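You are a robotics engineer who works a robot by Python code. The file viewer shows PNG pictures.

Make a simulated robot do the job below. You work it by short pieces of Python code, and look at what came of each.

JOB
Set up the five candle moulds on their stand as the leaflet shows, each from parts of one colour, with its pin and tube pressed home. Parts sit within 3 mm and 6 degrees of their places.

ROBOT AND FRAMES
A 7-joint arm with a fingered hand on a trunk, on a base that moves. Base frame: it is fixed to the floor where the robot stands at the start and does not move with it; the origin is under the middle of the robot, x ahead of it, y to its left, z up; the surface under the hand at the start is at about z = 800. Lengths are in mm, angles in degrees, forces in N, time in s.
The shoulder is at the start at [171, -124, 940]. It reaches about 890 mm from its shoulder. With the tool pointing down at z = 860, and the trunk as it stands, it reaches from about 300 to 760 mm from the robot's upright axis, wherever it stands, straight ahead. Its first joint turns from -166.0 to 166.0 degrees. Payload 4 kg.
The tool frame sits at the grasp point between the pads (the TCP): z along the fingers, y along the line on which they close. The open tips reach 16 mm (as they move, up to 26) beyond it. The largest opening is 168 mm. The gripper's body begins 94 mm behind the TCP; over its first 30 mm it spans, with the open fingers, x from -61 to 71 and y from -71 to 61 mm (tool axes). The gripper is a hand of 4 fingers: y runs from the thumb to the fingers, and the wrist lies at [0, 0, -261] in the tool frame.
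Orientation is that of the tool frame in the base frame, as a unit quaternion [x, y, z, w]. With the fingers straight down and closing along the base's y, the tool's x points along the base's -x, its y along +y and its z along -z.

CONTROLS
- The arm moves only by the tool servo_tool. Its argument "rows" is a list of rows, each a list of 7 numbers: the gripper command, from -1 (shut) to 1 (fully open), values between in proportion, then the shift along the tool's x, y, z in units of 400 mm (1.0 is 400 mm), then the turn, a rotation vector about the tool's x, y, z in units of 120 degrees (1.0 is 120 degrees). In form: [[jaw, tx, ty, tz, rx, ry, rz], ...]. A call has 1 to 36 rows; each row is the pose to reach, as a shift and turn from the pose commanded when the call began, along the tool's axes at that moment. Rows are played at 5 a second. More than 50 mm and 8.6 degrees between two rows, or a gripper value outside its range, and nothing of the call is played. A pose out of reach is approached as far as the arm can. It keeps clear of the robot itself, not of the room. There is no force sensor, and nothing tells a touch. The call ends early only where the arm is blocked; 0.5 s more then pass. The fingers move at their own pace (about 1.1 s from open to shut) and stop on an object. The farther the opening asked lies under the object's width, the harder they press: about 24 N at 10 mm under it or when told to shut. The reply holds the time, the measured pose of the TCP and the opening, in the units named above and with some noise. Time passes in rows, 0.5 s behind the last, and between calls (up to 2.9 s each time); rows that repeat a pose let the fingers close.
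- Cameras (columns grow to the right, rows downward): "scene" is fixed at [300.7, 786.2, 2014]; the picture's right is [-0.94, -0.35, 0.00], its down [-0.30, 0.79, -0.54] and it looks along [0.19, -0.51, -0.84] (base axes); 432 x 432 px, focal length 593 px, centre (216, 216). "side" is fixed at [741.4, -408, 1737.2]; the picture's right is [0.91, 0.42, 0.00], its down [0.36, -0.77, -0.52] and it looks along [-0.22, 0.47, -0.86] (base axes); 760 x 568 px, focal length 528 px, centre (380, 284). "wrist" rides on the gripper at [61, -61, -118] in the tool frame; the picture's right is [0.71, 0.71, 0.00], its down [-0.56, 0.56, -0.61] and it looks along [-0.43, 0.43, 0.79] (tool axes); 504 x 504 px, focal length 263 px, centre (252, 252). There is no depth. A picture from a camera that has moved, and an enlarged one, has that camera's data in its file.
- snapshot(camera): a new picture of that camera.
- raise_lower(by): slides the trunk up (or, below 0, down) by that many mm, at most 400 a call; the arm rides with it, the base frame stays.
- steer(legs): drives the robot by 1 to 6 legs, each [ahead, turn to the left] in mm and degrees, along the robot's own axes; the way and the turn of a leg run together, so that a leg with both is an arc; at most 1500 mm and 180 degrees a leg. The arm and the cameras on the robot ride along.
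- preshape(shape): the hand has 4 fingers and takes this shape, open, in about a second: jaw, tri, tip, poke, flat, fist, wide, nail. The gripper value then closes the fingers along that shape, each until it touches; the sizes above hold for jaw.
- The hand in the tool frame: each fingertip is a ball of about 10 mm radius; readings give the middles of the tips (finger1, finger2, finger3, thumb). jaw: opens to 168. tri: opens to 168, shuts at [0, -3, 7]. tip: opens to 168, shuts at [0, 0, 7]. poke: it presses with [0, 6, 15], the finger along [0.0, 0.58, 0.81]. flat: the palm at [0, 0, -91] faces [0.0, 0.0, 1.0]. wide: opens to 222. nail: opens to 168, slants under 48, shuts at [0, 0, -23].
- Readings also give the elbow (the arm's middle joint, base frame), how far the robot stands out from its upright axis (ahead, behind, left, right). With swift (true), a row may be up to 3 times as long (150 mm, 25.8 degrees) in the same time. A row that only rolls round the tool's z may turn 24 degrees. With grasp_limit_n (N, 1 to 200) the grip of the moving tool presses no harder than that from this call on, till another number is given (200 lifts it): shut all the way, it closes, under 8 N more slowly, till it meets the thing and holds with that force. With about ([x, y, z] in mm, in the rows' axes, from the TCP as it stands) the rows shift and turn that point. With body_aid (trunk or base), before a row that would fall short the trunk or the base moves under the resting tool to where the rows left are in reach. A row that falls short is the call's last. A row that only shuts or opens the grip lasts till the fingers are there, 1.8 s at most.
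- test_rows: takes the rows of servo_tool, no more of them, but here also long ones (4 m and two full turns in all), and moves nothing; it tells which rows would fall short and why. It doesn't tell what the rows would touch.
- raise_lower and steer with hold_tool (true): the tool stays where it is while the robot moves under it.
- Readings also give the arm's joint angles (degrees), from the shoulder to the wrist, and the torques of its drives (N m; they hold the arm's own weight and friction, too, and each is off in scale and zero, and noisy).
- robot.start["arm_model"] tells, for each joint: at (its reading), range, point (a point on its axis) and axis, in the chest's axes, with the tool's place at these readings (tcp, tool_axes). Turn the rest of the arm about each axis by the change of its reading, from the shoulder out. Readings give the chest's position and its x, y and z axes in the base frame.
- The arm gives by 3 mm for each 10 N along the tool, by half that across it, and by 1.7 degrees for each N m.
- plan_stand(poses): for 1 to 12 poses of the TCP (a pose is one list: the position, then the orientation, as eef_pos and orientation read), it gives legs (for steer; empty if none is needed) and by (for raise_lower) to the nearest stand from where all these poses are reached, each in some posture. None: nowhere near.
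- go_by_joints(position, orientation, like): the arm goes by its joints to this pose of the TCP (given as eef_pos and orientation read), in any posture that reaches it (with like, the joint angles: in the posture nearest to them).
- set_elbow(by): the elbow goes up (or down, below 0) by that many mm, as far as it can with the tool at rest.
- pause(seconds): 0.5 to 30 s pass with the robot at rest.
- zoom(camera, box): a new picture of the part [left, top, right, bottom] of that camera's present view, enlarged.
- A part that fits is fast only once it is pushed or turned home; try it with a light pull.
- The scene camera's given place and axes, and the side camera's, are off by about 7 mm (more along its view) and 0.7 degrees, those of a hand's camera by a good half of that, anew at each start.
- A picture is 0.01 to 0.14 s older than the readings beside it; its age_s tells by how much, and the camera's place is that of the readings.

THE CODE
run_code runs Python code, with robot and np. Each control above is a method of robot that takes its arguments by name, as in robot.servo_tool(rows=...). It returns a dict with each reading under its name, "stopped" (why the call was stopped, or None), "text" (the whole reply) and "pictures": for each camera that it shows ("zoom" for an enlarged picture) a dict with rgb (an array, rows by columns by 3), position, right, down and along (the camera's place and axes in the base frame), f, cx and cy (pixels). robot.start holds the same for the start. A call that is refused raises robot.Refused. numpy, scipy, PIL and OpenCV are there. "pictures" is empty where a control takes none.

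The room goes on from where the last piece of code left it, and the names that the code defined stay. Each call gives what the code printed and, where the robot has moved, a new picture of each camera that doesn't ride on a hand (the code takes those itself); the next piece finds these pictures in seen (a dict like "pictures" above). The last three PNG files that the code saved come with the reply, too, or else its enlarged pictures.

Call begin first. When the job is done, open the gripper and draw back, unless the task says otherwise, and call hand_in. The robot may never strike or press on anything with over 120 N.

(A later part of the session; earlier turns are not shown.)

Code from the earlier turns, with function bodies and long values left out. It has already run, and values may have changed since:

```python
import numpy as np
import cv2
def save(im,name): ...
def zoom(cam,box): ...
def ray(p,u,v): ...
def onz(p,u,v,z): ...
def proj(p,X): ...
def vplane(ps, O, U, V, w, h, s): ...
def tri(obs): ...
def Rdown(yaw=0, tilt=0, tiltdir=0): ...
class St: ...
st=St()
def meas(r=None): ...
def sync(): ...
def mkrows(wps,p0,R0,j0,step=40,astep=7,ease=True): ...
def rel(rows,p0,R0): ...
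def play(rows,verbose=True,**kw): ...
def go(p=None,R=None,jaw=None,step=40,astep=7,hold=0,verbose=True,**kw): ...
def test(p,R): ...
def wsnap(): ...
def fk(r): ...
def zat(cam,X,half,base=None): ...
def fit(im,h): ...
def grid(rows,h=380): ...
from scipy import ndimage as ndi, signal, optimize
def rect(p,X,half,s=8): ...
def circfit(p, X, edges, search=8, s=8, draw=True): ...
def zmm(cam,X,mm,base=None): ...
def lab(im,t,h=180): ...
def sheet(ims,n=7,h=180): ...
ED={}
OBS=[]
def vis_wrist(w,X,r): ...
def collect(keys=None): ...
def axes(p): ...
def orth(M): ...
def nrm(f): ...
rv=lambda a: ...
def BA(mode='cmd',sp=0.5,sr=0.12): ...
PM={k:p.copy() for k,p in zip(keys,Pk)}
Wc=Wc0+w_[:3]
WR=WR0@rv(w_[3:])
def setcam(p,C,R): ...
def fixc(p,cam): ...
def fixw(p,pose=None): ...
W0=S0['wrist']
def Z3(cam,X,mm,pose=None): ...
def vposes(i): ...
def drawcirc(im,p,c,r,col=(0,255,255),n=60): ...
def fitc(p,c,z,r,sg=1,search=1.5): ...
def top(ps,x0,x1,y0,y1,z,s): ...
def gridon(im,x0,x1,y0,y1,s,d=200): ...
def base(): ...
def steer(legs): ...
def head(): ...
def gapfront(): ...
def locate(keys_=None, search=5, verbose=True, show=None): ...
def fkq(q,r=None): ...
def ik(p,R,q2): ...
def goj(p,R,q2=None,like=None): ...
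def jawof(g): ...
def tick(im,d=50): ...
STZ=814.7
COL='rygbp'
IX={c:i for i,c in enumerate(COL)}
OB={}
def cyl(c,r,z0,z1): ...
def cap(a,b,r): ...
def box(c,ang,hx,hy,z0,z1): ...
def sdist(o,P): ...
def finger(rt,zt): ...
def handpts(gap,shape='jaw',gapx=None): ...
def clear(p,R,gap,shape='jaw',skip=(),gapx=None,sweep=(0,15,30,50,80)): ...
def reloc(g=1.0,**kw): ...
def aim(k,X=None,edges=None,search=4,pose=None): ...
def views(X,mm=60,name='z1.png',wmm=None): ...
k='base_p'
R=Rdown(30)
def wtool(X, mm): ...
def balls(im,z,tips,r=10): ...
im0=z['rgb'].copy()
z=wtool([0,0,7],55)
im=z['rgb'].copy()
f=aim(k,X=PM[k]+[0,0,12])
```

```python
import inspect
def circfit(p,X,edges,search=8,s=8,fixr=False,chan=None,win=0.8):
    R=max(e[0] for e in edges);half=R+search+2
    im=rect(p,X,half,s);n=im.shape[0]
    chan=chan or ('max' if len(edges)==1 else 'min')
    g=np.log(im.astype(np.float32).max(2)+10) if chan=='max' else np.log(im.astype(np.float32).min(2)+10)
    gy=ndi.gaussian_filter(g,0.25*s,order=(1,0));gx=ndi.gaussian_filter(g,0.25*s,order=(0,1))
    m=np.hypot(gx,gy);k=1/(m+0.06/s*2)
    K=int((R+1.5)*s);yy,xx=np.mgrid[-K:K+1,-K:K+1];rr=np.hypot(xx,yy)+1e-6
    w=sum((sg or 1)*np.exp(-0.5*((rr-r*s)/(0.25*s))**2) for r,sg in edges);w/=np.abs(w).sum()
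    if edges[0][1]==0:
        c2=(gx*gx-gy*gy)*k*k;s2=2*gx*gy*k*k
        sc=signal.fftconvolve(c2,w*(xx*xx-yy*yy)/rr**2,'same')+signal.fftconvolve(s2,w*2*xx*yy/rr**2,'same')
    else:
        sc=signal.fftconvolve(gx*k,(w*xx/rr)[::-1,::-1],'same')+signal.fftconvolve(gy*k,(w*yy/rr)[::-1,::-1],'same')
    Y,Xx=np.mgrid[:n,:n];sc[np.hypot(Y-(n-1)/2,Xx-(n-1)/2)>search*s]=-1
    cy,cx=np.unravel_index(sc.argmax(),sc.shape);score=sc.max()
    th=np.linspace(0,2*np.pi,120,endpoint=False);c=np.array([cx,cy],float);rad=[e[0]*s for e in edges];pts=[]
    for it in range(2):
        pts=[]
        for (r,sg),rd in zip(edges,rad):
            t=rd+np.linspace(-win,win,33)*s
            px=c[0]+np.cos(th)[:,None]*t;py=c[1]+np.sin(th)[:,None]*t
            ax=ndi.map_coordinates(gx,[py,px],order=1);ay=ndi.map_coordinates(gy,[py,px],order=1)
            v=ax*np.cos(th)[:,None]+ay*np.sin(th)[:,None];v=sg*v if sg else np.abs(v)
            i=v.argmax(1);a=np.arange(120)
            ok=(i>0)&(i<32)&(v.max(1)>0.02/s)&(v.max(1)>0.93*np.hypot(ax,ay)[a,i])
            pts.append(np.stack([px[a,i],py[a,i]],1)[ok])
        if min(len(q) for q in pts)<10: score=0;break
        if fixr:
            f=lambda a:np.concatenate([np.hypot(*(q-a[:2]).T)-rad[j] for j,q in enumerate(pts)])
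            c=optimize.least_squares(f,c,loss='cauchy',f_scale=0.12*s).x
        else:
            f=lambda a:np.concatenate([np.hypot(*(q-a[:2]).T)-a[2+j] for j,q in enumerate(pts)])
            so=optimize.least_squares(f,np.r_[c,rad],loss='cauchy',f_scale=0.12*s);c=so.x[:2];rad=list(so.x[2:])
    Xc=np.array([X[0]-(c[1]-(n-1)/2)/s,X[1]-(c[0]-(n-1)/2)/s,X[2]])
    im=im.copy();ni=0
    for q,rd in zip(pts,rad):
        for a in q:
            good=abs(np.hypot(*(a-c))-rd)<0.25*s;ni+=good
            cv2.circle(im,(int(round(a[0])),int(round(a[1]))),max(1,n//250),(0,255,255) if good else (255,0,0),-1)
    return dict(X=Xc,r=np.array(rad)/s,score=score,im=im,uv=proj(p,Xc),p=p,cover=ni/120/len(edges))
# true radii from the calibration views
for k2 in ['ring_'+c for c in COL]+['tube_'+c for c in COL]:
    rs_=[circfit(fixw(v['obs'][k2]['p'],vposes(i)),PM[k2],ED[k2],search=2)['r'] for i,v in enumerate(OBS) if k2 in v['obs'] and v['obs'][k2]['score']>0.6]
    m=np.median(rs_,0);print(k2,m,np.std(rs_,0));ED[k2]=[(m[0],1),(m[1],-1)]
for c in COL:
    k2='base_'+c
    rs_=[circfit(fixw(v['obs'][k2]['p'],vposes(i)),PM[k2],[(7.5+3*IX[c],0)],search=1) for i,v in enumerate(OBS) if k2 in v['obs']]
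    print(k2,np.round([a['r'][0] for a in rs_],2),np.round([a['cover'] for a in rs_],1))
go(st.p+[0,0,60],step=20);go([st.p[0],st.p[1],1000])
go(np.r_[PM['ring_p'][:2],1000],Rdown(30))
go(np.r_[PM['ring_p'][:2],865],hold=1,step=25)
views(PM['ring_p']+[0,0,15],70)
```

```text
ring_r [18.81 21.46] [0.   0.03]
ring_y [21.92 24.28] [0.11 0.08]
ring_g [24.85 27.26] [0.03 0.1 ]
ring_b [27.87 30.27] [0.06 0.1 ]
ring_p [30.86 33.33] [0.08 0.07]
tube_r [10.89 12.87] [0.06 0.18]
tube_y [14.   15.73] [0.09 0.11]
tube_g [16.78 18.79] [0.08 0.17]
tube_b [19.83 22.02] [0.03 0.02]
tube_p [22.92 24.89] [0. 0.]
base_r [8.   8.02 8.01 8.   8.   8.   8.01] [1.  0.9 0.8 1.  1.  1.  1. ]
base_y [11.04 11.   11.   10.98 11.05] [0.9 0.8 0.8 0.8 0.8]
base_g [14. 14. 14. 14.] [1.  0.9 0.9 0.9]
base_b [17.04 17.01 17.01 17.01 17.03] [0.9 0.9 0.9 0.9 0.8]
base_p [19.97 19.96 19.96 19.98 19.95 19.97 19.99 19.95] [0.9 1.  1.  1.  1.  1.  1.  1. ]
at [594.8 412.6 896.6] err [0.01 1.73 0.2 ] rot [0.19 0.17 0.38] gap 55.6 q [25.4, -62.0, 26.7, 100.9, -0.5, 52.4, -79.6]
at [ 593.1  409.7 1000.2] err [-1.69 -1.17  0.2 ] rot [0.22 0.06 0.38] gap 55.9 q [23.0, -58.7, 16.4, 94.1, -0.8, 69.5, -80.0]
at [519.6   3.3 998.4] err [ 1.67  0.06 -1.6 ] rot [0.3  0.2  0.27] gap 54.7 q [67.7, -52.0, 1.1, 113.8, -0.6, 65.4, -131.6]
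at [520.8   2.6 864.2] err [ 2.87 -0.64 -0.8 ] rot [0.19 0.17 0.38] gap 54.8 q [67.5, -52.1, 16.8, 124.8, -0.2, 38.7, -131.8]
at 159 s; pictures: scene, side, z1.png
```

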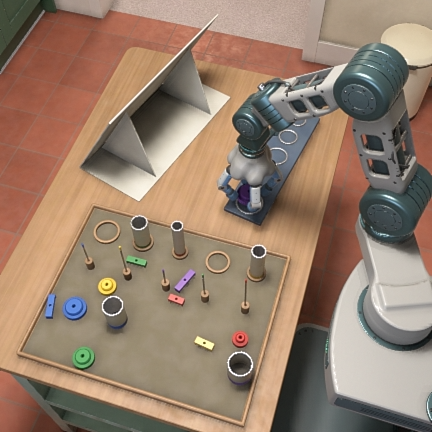

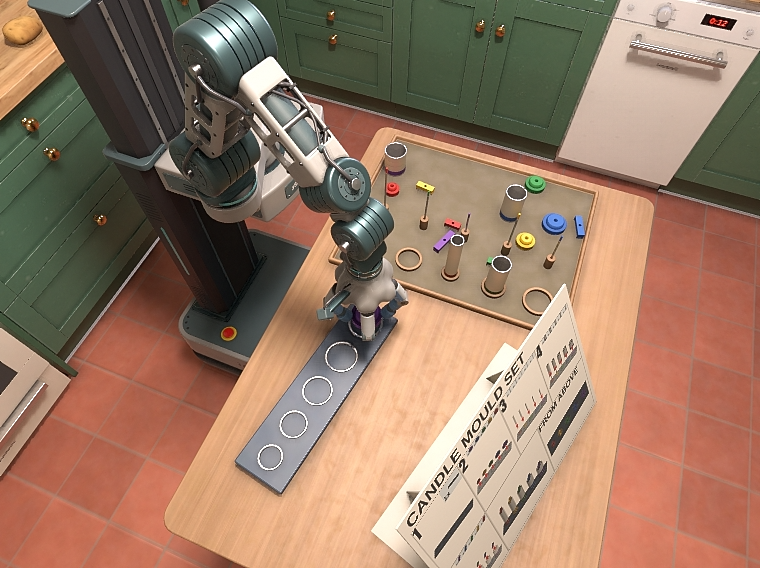

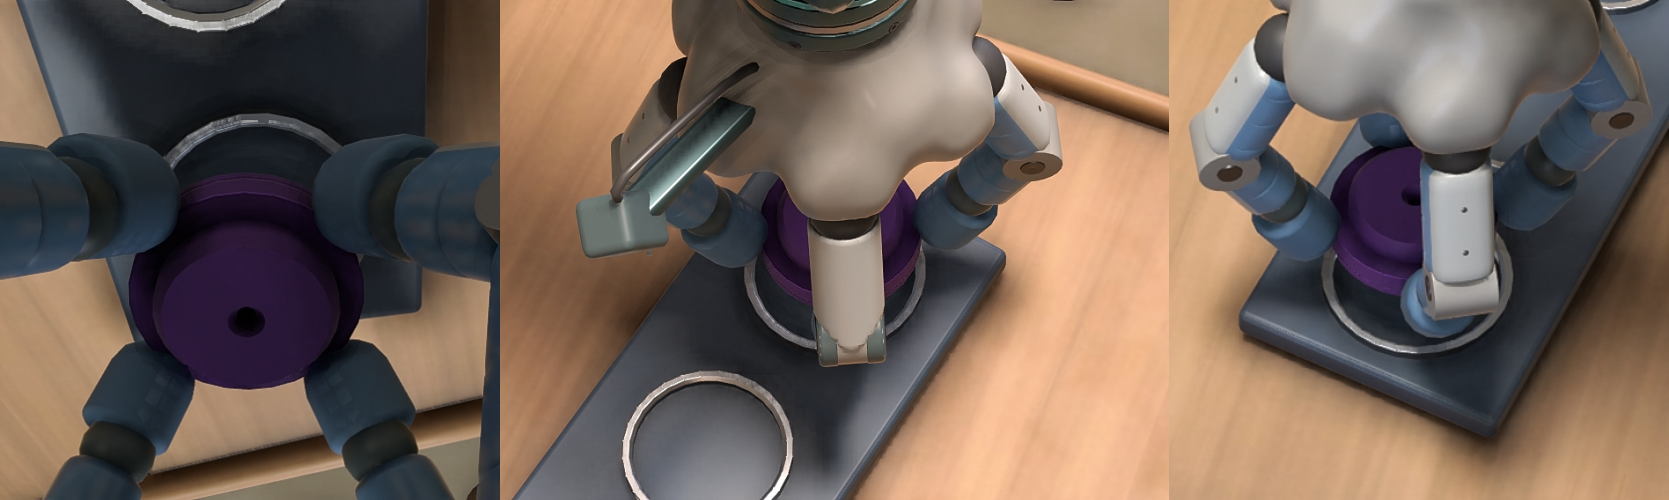

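```python
for c,i in IX.items():
    ED['ring_'+c]=[(18.85+3*i,1),(21.3+3*i,-1)]
def scale3(f,r_true):
    C=f['p']['position'];return C+(f['X']-C)*np.mean(r_true)/np.mean(f['r'])
def inhand_circ(X0,r,sg=0,search=4,show=None,win=0.8):
    z=wtool(X0,r+10);X=np.array(X0,float)
    for it in range(2):
        f=circfit(z,X,[(r,sg)],search=search if it==0 else 1,win=win);X=scale3(f,r)
    if show is not None: show.append(lab(f['im'],'inhand %.2f cov %.2f'%(f['score'],f['cover']),300))
    return X,f
def invisible(X,r):
    w=fixw(W0);d=(X-w['position'])@w['along']
    if d<40: return True
    u,v=proj(w,X);m=0.5*r*w['f']/d
    return not(m<u<504-m and m<v<340)
def handfix(items,show=None,search=5,verbose=True):
    # items: (name,X,edges); true pose estimate of the hand
    pm,Rm=meas();pose=((pm+st.p)/2,Rm);ob=[]
    for nme,X,ed in items:
        if invisible(X,ed[-1][0]): continue
        z=Z3('wrist',X,ed[-1][0]+10,pose);f=circfit(z,X,ed,search=search)
        if f['cover']<0.6: f=circfit(z,X,ed,search=search,fixr=True)
        if show is not None: show.append(lab(f['im'],'%s %.2f cov %.2f'%(nme,f['score'],f['cover']),300))
        if f['cover']>0.17 and f['score']>0.12:
            Rc=pose[1]@WR;Xc=Rc.T@(f['X']-z['position'])
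            dist=np.linalg.norm(Xc)*np.mean([e[0] for e in ed])/np.mean(f['r']) if f['cover']>=0.6 else None
            ob.append((nme,X,Xc[:2]/Xc[2],dist,0.1 if f['cover']>0.5 else 0.25,np.linalg.norm(Xc)*0.06/ed[-1][0]))
    def res(x):
        p=pm+x[:3];R=rv(x[3:])@Rm;C=p+R@Wc;Rc=R@WR;o=[]
        for nme,X,n,dist,sg,sd_ in ob:
            Xc=Rc.T@(X-C);o+=list((Xc[:2]/Xc[2]-n)*Xc[2]/sg)
            if dist: o.append((np.linalg.norm(Xc)-dist)/sd_)
        return np.r_[o,x[:3]/1.0,x[3:]/0.12]
    so=optimize.least_squares(res,np.zeros(6),loss='soft_l1')
    p=pm+so.x[:3];R=rv(so.x[3:])@Rm
    if verbose: print('handfix',[o[0] for o in ob],'true-cmd',p-st.p,'true-meas',so.x,'res',so.fun[:-6].round(1))
    return p,R
def rings(cs): return [('ring_'+c,PM['ring_'+c],ED['ring_'+c]) for c in cs]
sh=[]
hb,f=inhand_circ([0,0,-3],20,show=sh);print('in hand',hb)
p,R=handfix(rings('gbp'),sh)
print('base top',p+R@hb,'target',PM['ring_p'])
save(sheet(sh,4,300),'z1.png')
```

```text
in hand [-1.07  0.33 -2.88]
handfix ['ring_b'] true-cmd [ 2.35 -0.85 -2.34] true-meas [-0.51 -0.21 -1.54  0.02  0.   -0.01] res [ 0.  -0.   0.3]
base top [521.05   3.21 865.54] target [517.93   3.24 819.58]
at 159 s; pictures: z1.png
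```

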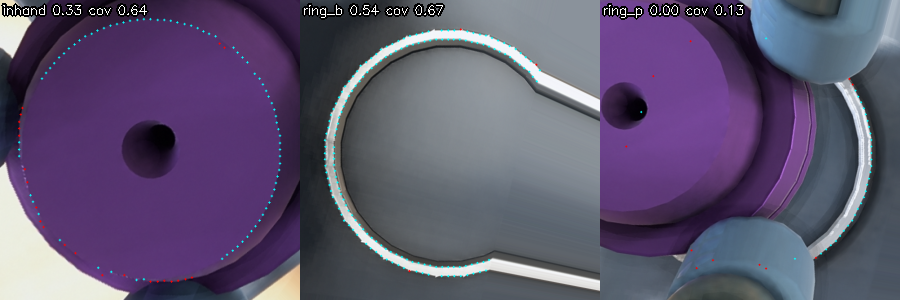

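```python
tgt=np.r_[PM['ring_p'][:2],STZ+20+9]
go(st.p+tgt-(p+R@hb),step=8,hold=1)
sh=[];p,R=handfix(rings('gbp'),sh);print('base top',p+R@hb,'target',tgt)
save(sheet(sh,4,300),'z2.png');views(PM['ring_p']+[0,0,10],50)
```

```text
at [515.2   3.7 840.3] err [ 0.39  0.42 -2.86] rot [0.19 0.17 0.38] gap 54.9 q [69.7, -55.0, 20.3, 125.2, -0.2, 34.7, -131.1]
handfix ['ring_b'] true-cmd [ 0.5   0.45 -2.35] true-meas [ 0.11  0.03  0.51 -0.01  0.    0.  ] res [-0.   0.  -0.1]
base top [516.08   4.55 843.69] target [517.93   3.24 843.7 ]
at 161 s; pictures: scene, side, z2.png, z1.png
```

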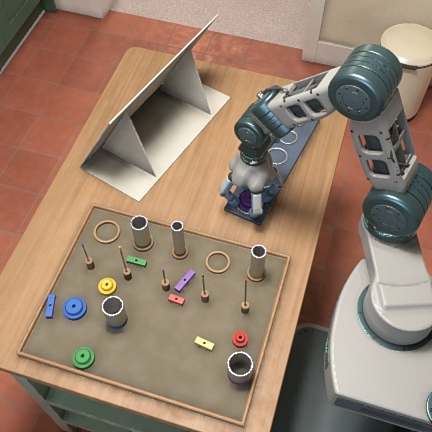

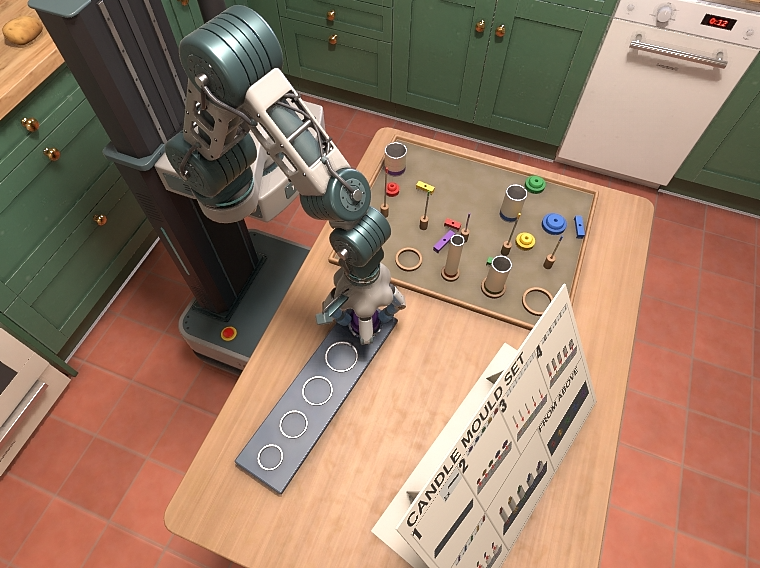

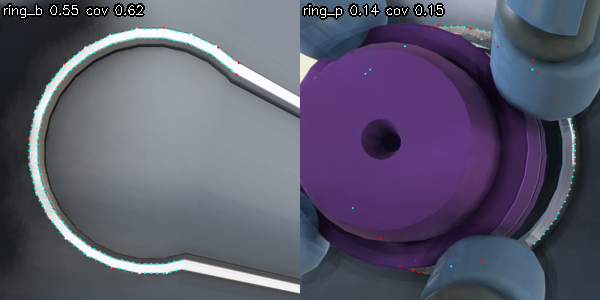

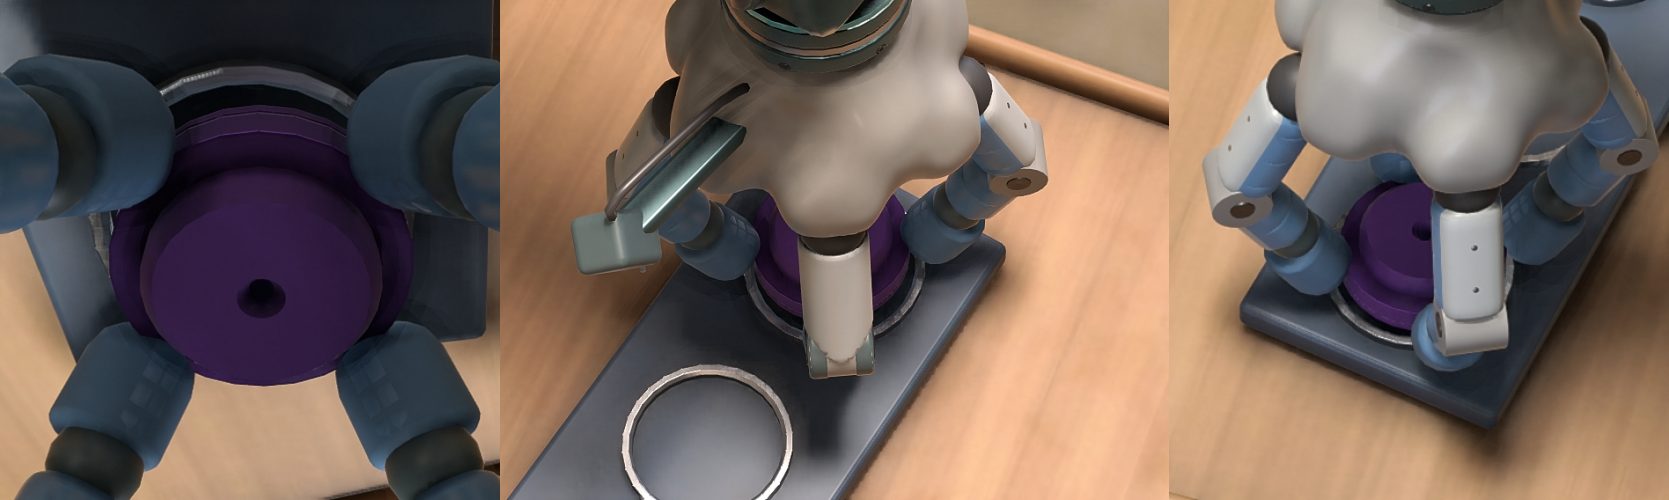

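```python
for it in range(4):
    e=tgt-(p+R@hb);print('e',e)
    go(st.p+e,hold=1)
    p,R=handfix(rings('gb'))
print(tgt-(p+R@hb))
```

```text
e [ 1.86 -1.31  0.01]
at [517.9   2.1 841.3] err [ 1.23  0.13 -1.87] rot [0.19 0.17 0.38] gap 55.6 q [69.6, -54.7, 20.6, 124.6, -0.2, 35.1, -131.3]
handfix ['ring_b'] true-cmd [ 1.45  0.48 -1.91] true-meas [ 0.22  0.35 -0.04  0.   -0.    0.  ] res [-0.  0.  0.]
e [-0.95 -0.03 -0.45]
at [516.7   1.3 841.2] err [ 0.99 -0.65 -1.52] rot [0.19 0.17 0.38] gap 54.9 q [69.7, -54.7, 20.6, 124.7, -0.2, 34.9, -131.4]
handfix ['ring_b'] true-cmd [ 1.22 -0.47 -2.1 ] true-meas [ 0.23  0.17 -0.57  0.01 -0.    0.  ] res [-0.   0.   0.1]
e [0.24 0.95 0.19]
at [517.9   1.6 841.7] err [ 1.95 -1.3  -1.21] rot [0.19 0.17 0.38] gap 54.8 q [69.5, -54.7, 20.6, 124.7, -0.2, 35.0, -131.2]
handfix ['ring_b'] true-cmd [ 1.74 -0.03 -1.73] true-meas [-0.21  1.27 -0.52  0.01  0.   -0.01] res [0.  0.1 0.1]
e [-0.52 -0.45 -0.37]
at [516.8   2.5 841.7] err [ 1.37  0.04 -0.84] rot [0.19 0.17 0.38] gap 54.8 q [69.6, -54.8, 20.5, 124.8, -0.2, 34.9, -131.3]
handfix ['ring_b'] true-cmd [ 1.34 -0.09 -1.65] true-meas [-0.04 -0.13 -0.8   0.01 -0.   -0.  ] res [ 0.  -0.   0.2]
[ 0.4   0.06 -0.08]
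at 165 s; pictures: scene, side, 461_zoom.png, 463_zoom.png, 465_zoom.png
```

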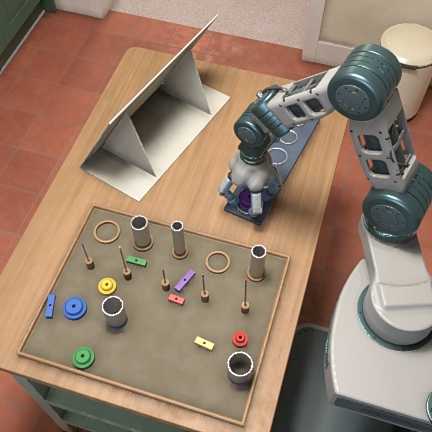

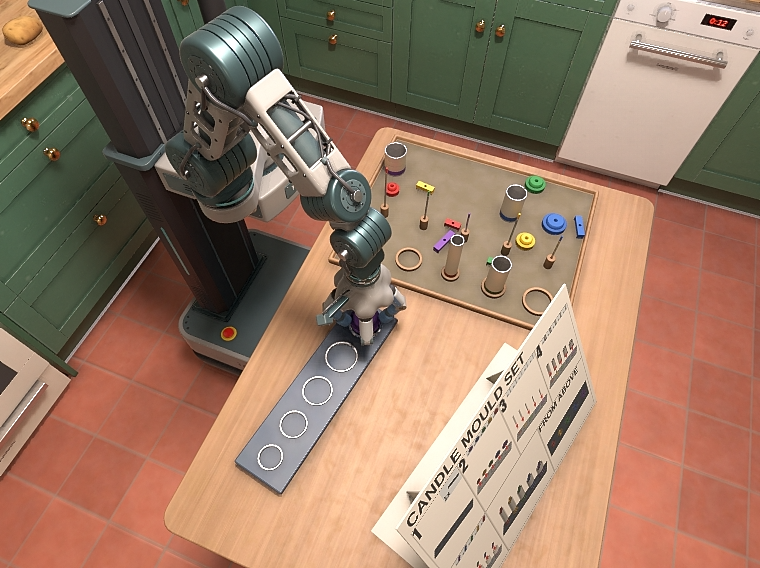

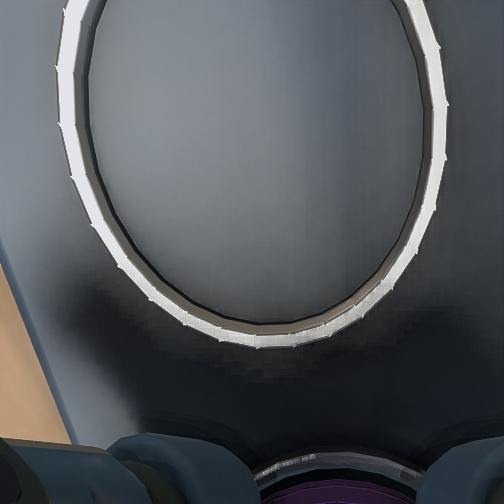

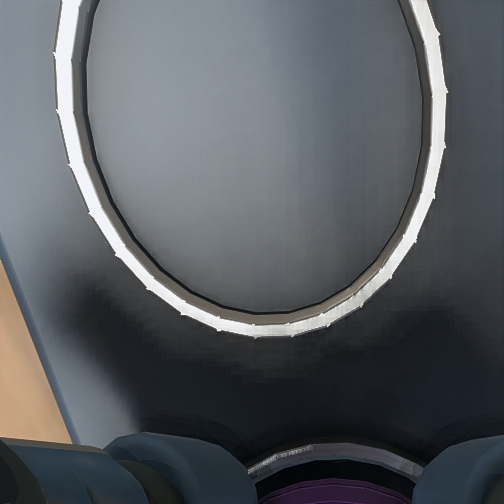

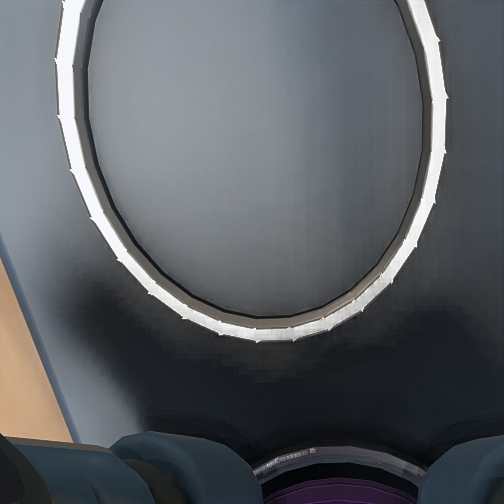

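```python
def servo(tgt,mfun,tol=0.45,n=5,g=0.75,ztol=0.8,step=4):
    cur=mfun()
    for it in range(n):
        e=tgt-cur
        if np.hypot(*e[:2])<tol and abs(e[2])<ztol: break
        go(st.p+e*np.array([g,g,1 if abs(e[2])>1.5 else g]),step=step,hold=1,verbose=False)
        cur=mfun()
    print('servo left',tgt-cur,'after',it,'gap',st.last['finger_gap'],'tq',st.last['joint torques'][2:4]);return tgt-cur
def mf(items,h):
    def f():
        p,R=handfix(items,verbose=False);st.true=(p,R);return p+R@h
    return f
m=mf(rings('gb'),hb)
servo(np.r_[tgt[:2],STZ+20+6],m)
servo(np.r_[tgt[:2],STZ+20+2.5],m,tol=0.8,n=2)
print(inhand_circ(hb,20)[0])
views(PM['ring_p']+[0,0,10],50,'z1.png')
go(jaw=jawof(60),hold=2);go(jaw=jawof(72),hold=2)
go(st.p+[0,0,50],step=15,hold=1)
views(PM['ring_p']+[0,0,10],50,'z2.png')
```

```text
servo left [-0.07 -0.09  0.04] after 1 gap 55.1 tq [-10.68, -4.3]
servo left [-0.12 -0.03 -0.44] after 1 gap 55.7 tq [-10.8, -4.35]
[-0.93  0.41 -3.81]
at [517.9   2.6 834.9] err [ 2.22  0.17 -1.11] rot [0.19 0.17 0.38] gap 59.7 q [69.5, -54.6, 21.6, 124.9, -0.2, 33.8, -131.3]
at [517.9   2.6 834.9] err [ 2.22  0.17 -1.11] rot [0.19 0.17 0.38] gap 71.9 q [69.5, -54.6, 21.6, 124.9, -0.2, 33.8, -131.3]
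at [518.3   2.  886.6] err [ 2.62 -0.43  0.59] rot [0.19 0.17 0.38] gap 72.0 q [69.2, -54.2, 13.5, 123.5, -0.2, 43.2, -131.3]
at 170 s; pictures: scene, side, z1.png, z2.png
```

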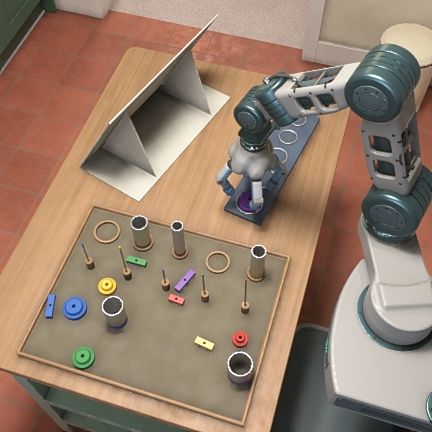

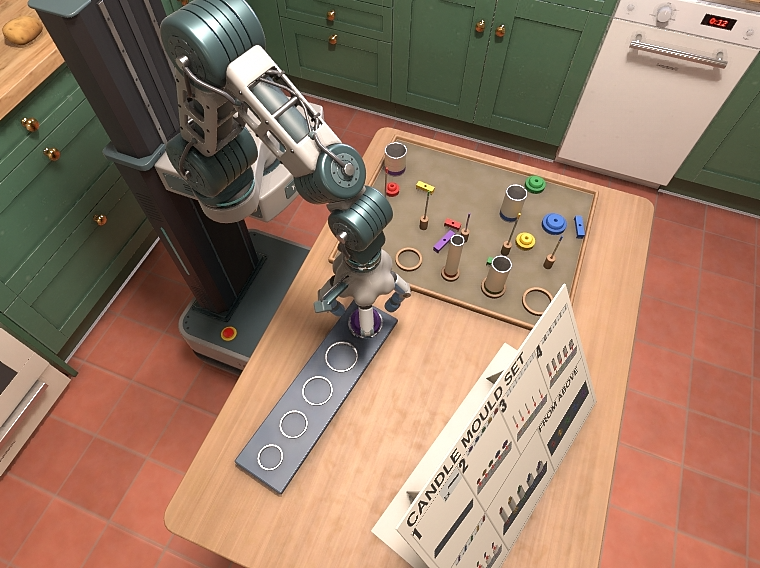

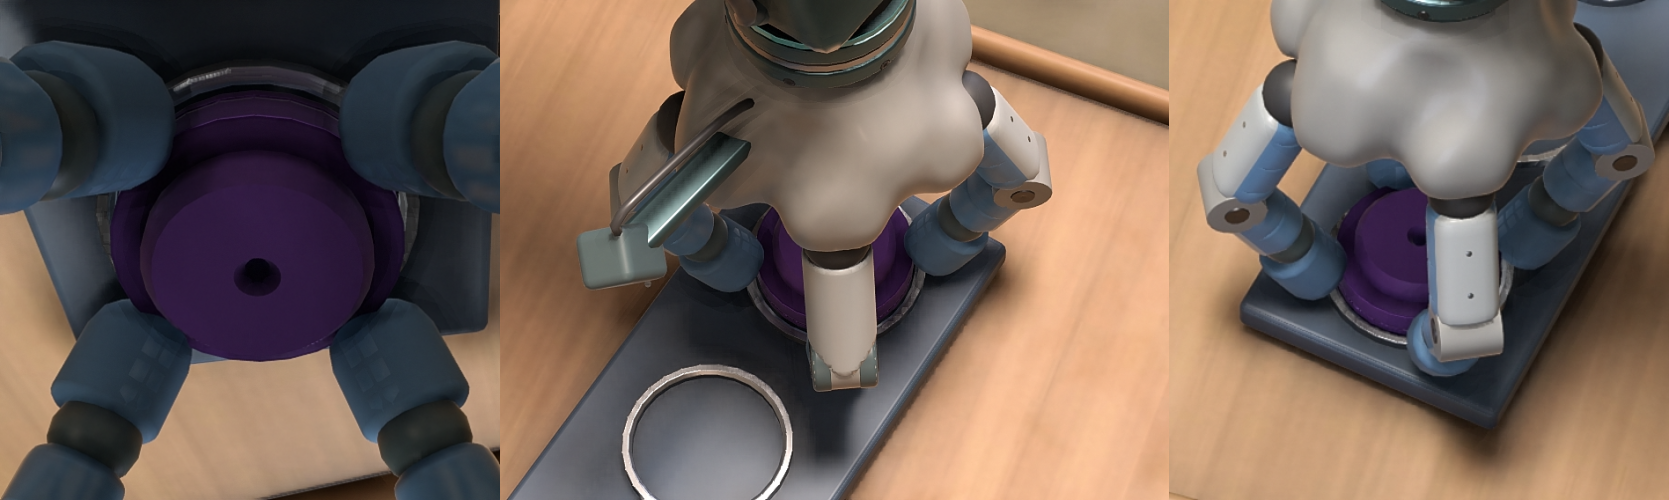

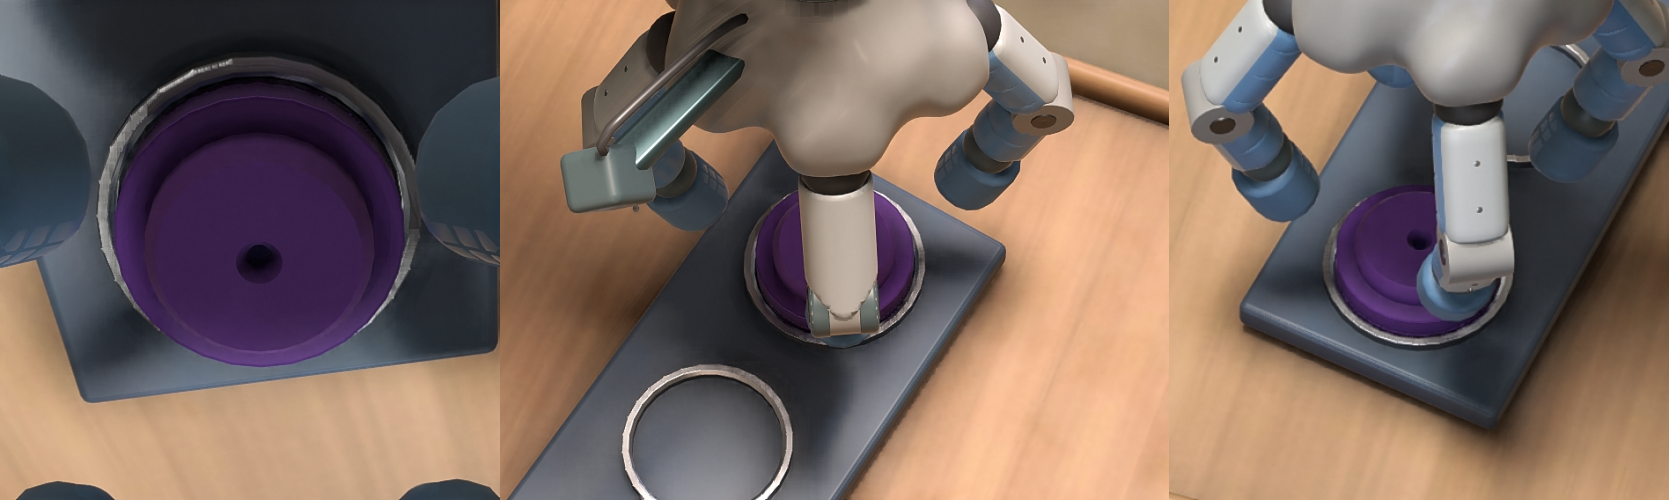

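```python
def tri_circ(X,edges,cams=('side','scene'),search=4,show=None,fixr=True):
    X=np.array(X,float)
    zs=[Z3(c,X,edges[-1][0]+12) for c in cams]
    for it in range(2):
        fs=[circfit(z,X,edges,search=search if it==0 else 1.5,fixr=fixr) for z in zs]
        X,e=tri([(f['p'],*f['uv']) for f in fs])
    if show is not None: show+= [lab(f['im'],'%.2f cov %.2f'%(f['score'],f['cover']),300) for f in fs]
    return X,e,[round(f['cover'],2) for f in fs]
go([st.p[0],st.p[1],1020])
k='base_r';R=Rdown(-27)
print(clear(np.r_[PM[k][:2],824.4],R,35+10,skip=[k]))
print(test(np.r_[PM[k][:2],1020],R))
go(np.r_[PM[k][:2],1020],R,jaw=jawof(46),hold=1)
print(test(np.r_[PM[k][:2],824],R))
sh=[];print(tri_circ(PM['ring_p']+[0,0,15],[(20,0)],show=sh));save(sheet(sh,4,300),'z1.png')
```

```text
at [ 518.1    2.6 1019.8] err [ 2.42  0.17 -0.2 ] rot [0.11 0.03 0.38] gap 72.0 q [67.0, -51.2, -0.8, 111.2, -0.5, 69.8, -131.8]
(9.6, 'rim', 'f1')
every row is in reach
fingertips at the last pose, as now bent (base frame): [[381.0, 358.0, 1014.0], [441.0, 378.0, 1013.0], [462.0, 317.0, 1014.0], [401.0, 297.0, 1013.0]]
at [ 422.3  336.4 1021.9] err [ 2.2  -1.34  1.9 ] rot [0.16 0.2  0.18] gap 44.5 q [25.5, -76.1, -20.3, 129.9, -0.5, 70.2, -8.4]
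every row is in reach
fingertips at the last pose, as now bent (base frame): [[392.0, 352.0, 817.0], [435.0, 366.0, 817.0], [450.0, 323.0, 817.0], [406.0, 309.0, 817.0]]
(array([520.1 ,   3.55, 837.07]), [2.1, 2.1], [np.float64(1.0), np.float64(0.1)])
at 175 s; pictures: scene, side, z1.png
```

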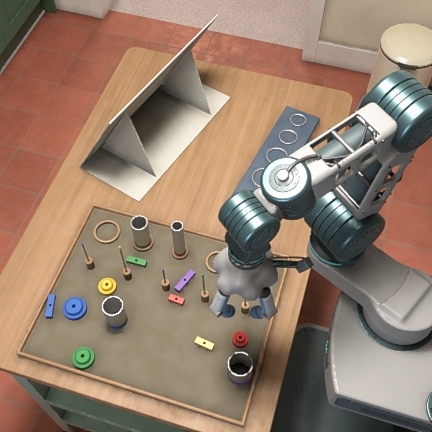

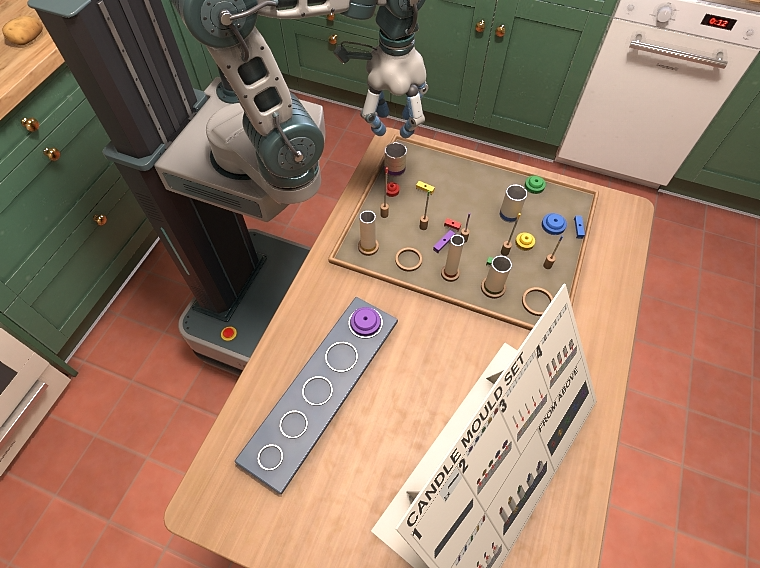

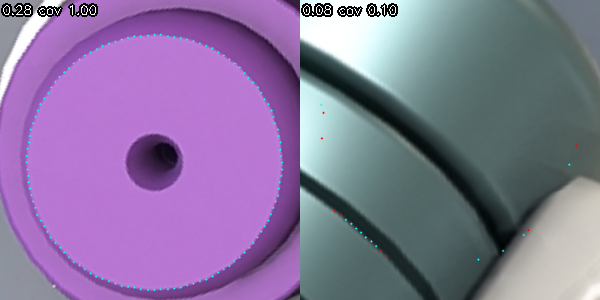

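```python
st.p=st.p+[1.2,-0.3,0]
def bossitem(c,X=None): return ('boss_'+c,PM['base_'+c] if X is None else X,[(8.0+3*IX[c],0)])
def holeitem(k): return (k,PM[k],ED[k])
def pick_base(c,extra=(),hover=850):
    k='base_'+c
    items=[bossitem(c)]+list(extra)
    m=mf(items,np.zeros(3))
    go(np.r_[PM[k][:2],hover],step=20,hold=1)
    sh=[];p,R=handfix(items,sh);save(sheet(sh,4,300),'z3.png')
    return m
go(np.r_[PM[k][:2],940],step=20,hold=1)
views(PM['pin_r']+[0,30,0],90,'z1.png')
m=pick_base('r',[holeitem('base_r'),holeitem('br_y')])
views(PM[k]+[0,0,40],90,'z2.png')
```

```text
at [419.  337.4 941.4] err [-1.1  -0.34  1.4 ] rot [0.14 0.08 0.29] gap 44.5 q [32.0, -84.1, -8.9, 136.9, -0.3, 52.0, -7.2]
at [420.1 338.  849.9] err [ 0.    0.26 -0.1 ] rot [0.14 0.08 0.29] gap 44.5 q [35.9, -88.2, 8.3, 140.0, -0.2, 31.6, -7.1]
handfix ['boss_r', 'base_r', 'br_y'] true-cmd [-1.53  0.14 -0.06] true-meas [-1.54 -0.13  0.04  0.01 -0.01  0.08] res [-0.5 -0.  -0.4  0.1 -0.1  1.6  0.4  0.1 -0.5]
at 179 s; pictures: scene, side, z1.png, z3.png, z2.png
```

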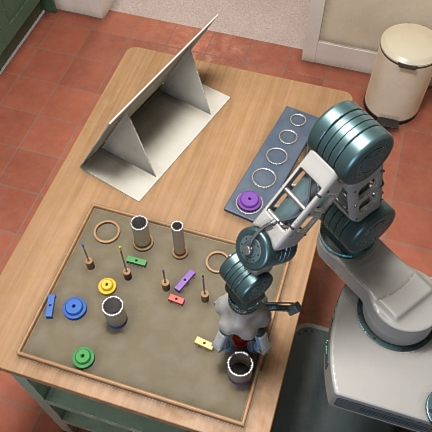

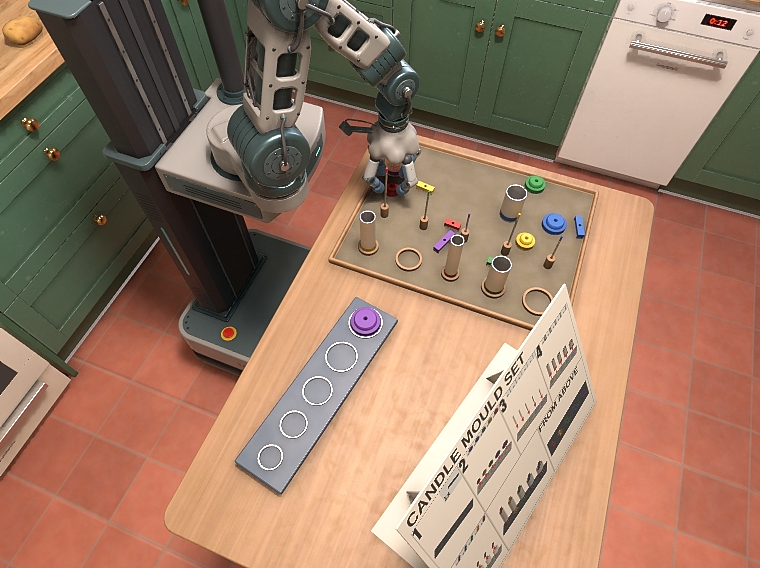

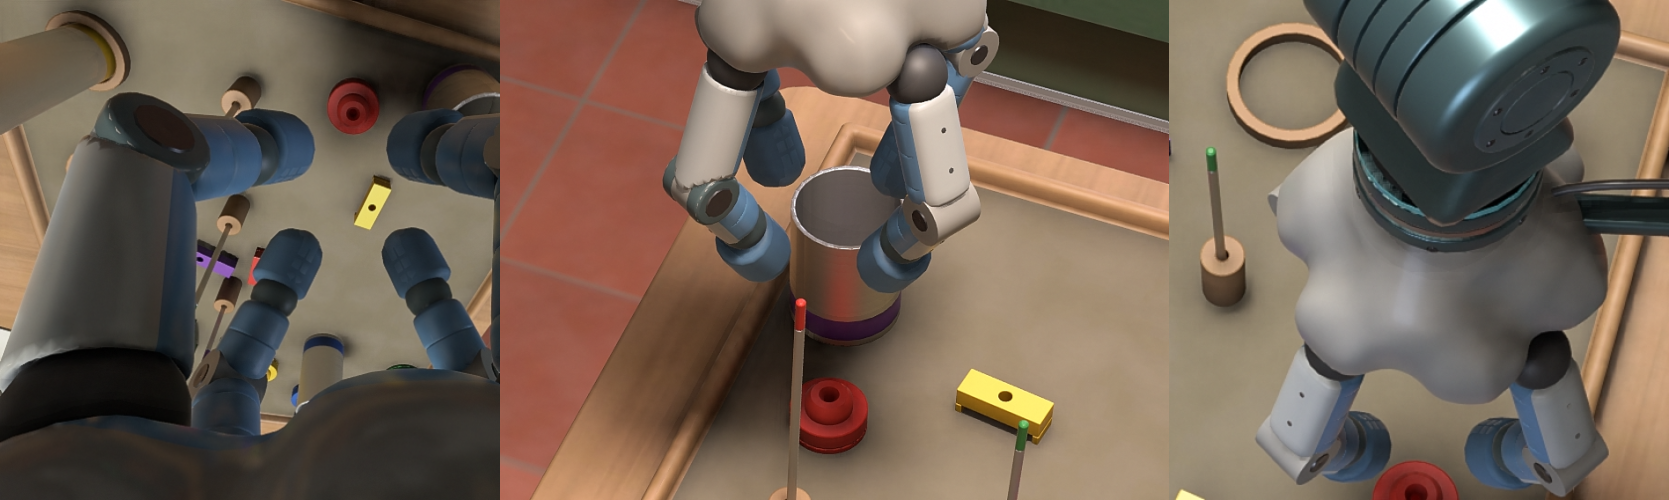

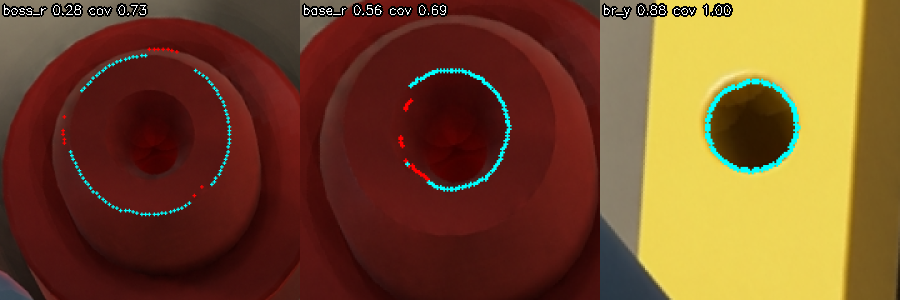

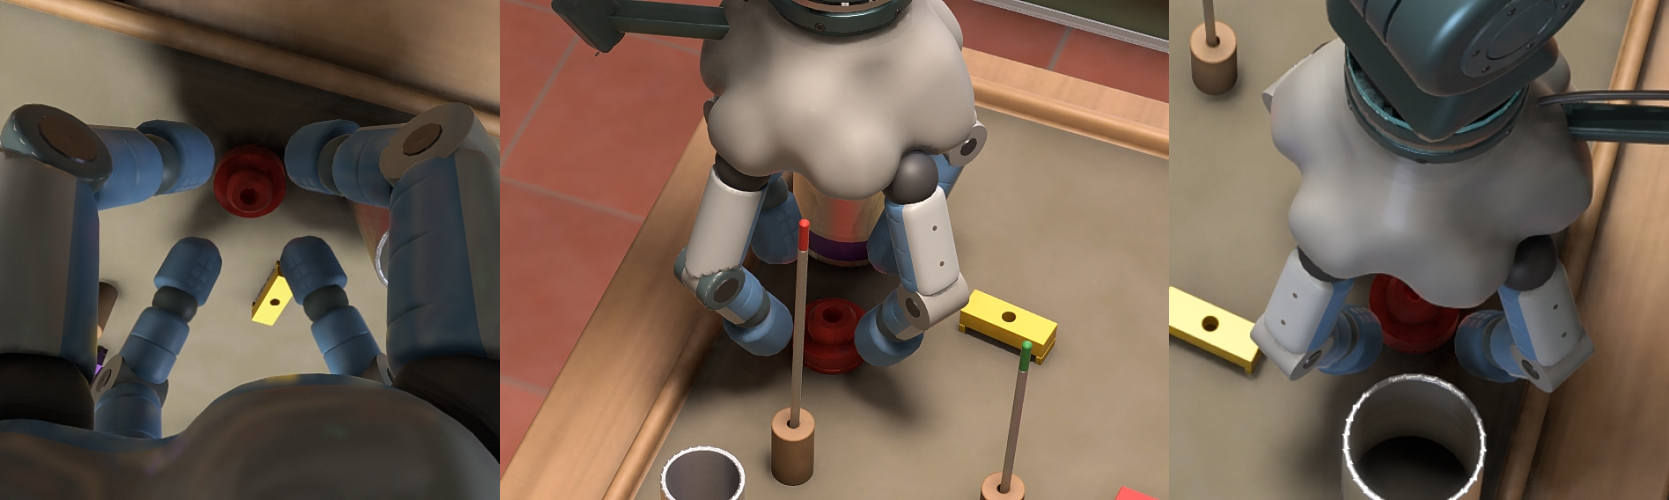

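```python
def grip_base(c,m,dz=0,off=(0,0)):
    k='base_'+c;xy=PM[k][:2]+np.array(off)
    servo(np.r_[xy,830],m,tol=1.0,n=2,step=8)
    servo(np.r_[xy,824.6+dz],m,tol=0.8,n=3,ztol=0.6)
    go(jaw=jawof(35+6*IX[c]-14),hold=6,grasp_limit_n=10);print(st.last['fingertips'])
    go(st.p+[0,0,12],step=4,hold=1)
    sh=[];hb,f=inhand_circ([0,0,-2.5],8+3*IX[c],show=sh);print('in hand',hb,f['cover'])
    save(sheet(sh,4,300),'z3.png');views(PM[k]+[0,0,10],60,'z2.png')
    return hb
hb=grip_base('r',m)
sh=[];print(tri_circ(PM['ring_p']+[0,0,15],[(20,0)],show=sh));save(sheet(sh,4,300),'z1.png')
```

```text
servo left [ 0.09 -0.43  0.16] after 1 gap 44.5 tq [-7.5, -3.83]
servo left [-0.14  0.26  0.25] after 2 gap 44.5 tq [-7.92, -3.54]
at [421.2 338.4 823.9] err [-1.13  1.6  -0.07] rot [0.14 0.08 0.29] gap 28.0 q [36.3, -88.3, 11.8, 139.9, -0.2, 28.2, -7.5]
[[23.6, -0.2, 7.4], [0.3, 24.9, 6.7], [-23.8, -0.2, 6.0], [-0.9, -22.8, 6.5]]
at [422.5 338.8 835.8] err [ 0.17  2.   -0.17] rot [0.14 0.08 0.29] gap 28.0 q [36.2, -88.4, 9.4, 139.7, -0.2, 30.9, -7.3]
in hand [-0.39  1.54 -2.16] 0.75
(array([517.85,   3.34, 836.  ]), [0.0, 0.0], [np.float64(1.0), np.float64(0.97)])
at 185 s; pictures: scene, side, z3.png, z2.png, z1.png
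```

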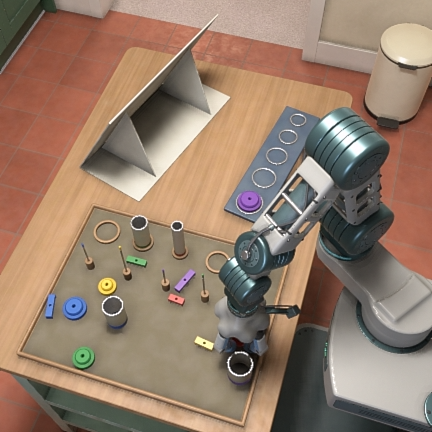

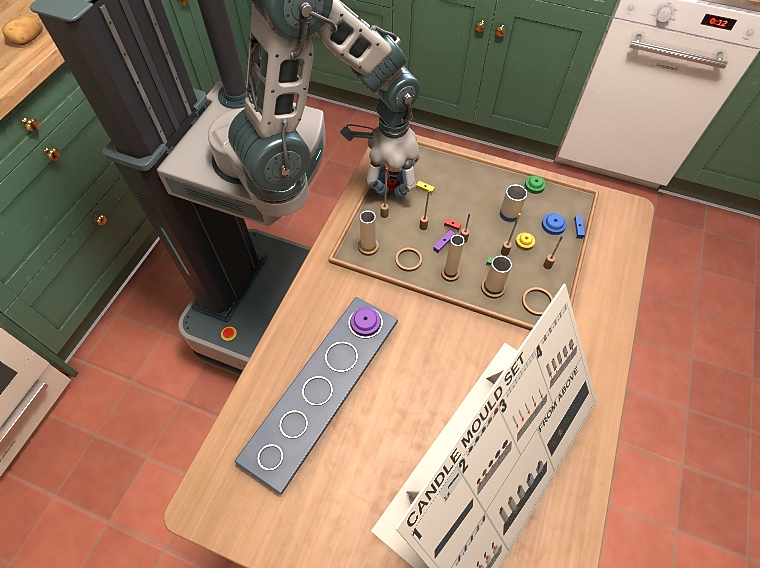

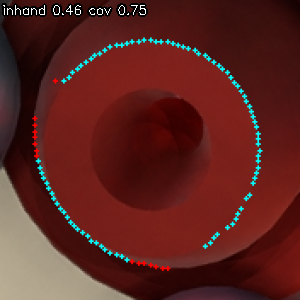

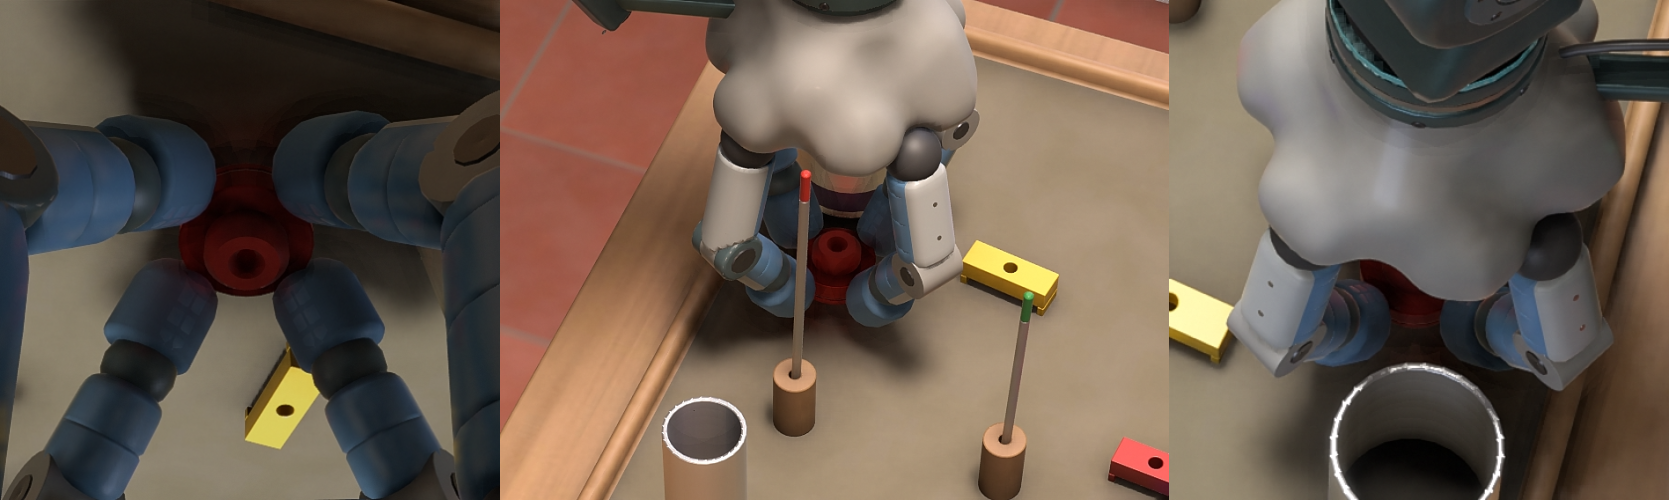

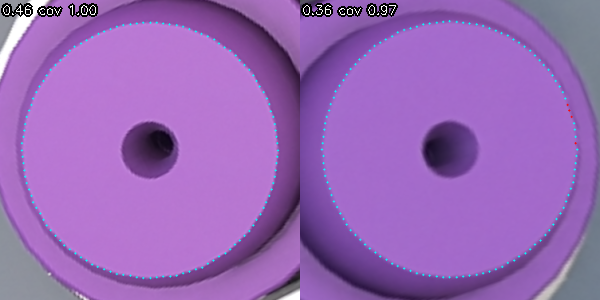

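```python
STZ=815.6
PM['base_p']=np.array([517.85,3.34,836.0]);del OB['base_p'];del OB['base_r']
def path(pts,step=40,hold=1,**kw):
    wps=[(np.array(p,float),R,st.jaw)+tuple(rest) for p,R,*rest in pts]
    rows=mkrows(wps,st.p,st.R,st.jaw,step,7);rows+=[rows[-1]]*hold
    return play(rows,**kw)
def carry_base(c,yaw=39,zs=1000):
    t=PM['ring_'+c]
    ok=path([([st.p[0],st.p[1],zs],st.R,20),(np.r_[t[:2],zs],Rdown(yaw),35),(np.r_[t[:2],858],Rdown(yaw),25)])
    sh=[];hb,f=inhand_circ([0,0,-2.5],8+3*IX[c],show=sh);print('in hand',hb)
    return hb,sh
hb,sh=carry_base('r')
p,R=handfix(rings('ryg'),sh);print(p+R@hb-PM['ring_r'])
save(sheet(sh,4,300),'z1.png');views(PM['ring_r']+[0,0,10],70,'z2.png')
```

```text
at [ 486.8 -295.8  856.4] err [ 1.54 -0.46 -1.6 ] rot [0.29 0.22 0.15] gap 26.1 q [100.5, -53.5, 52.5, 61.3, -0.5, 66.5, -172.0]
in hand [-0.37  0.7  -2.8 ]
handfix ['ring_y', 'ring_g'] true-cmd [ 2.64 -1.28 -1.68] true-meas [ 1.1  -0.82 -0.08  0.   -0.01 -0.02] res [-0.1 -0.3 -0.   0.1 -0.1]
[ 2.5  -0.51 39.83]
at 194 s; pictures: scene, side, z1.png, z2.png
```

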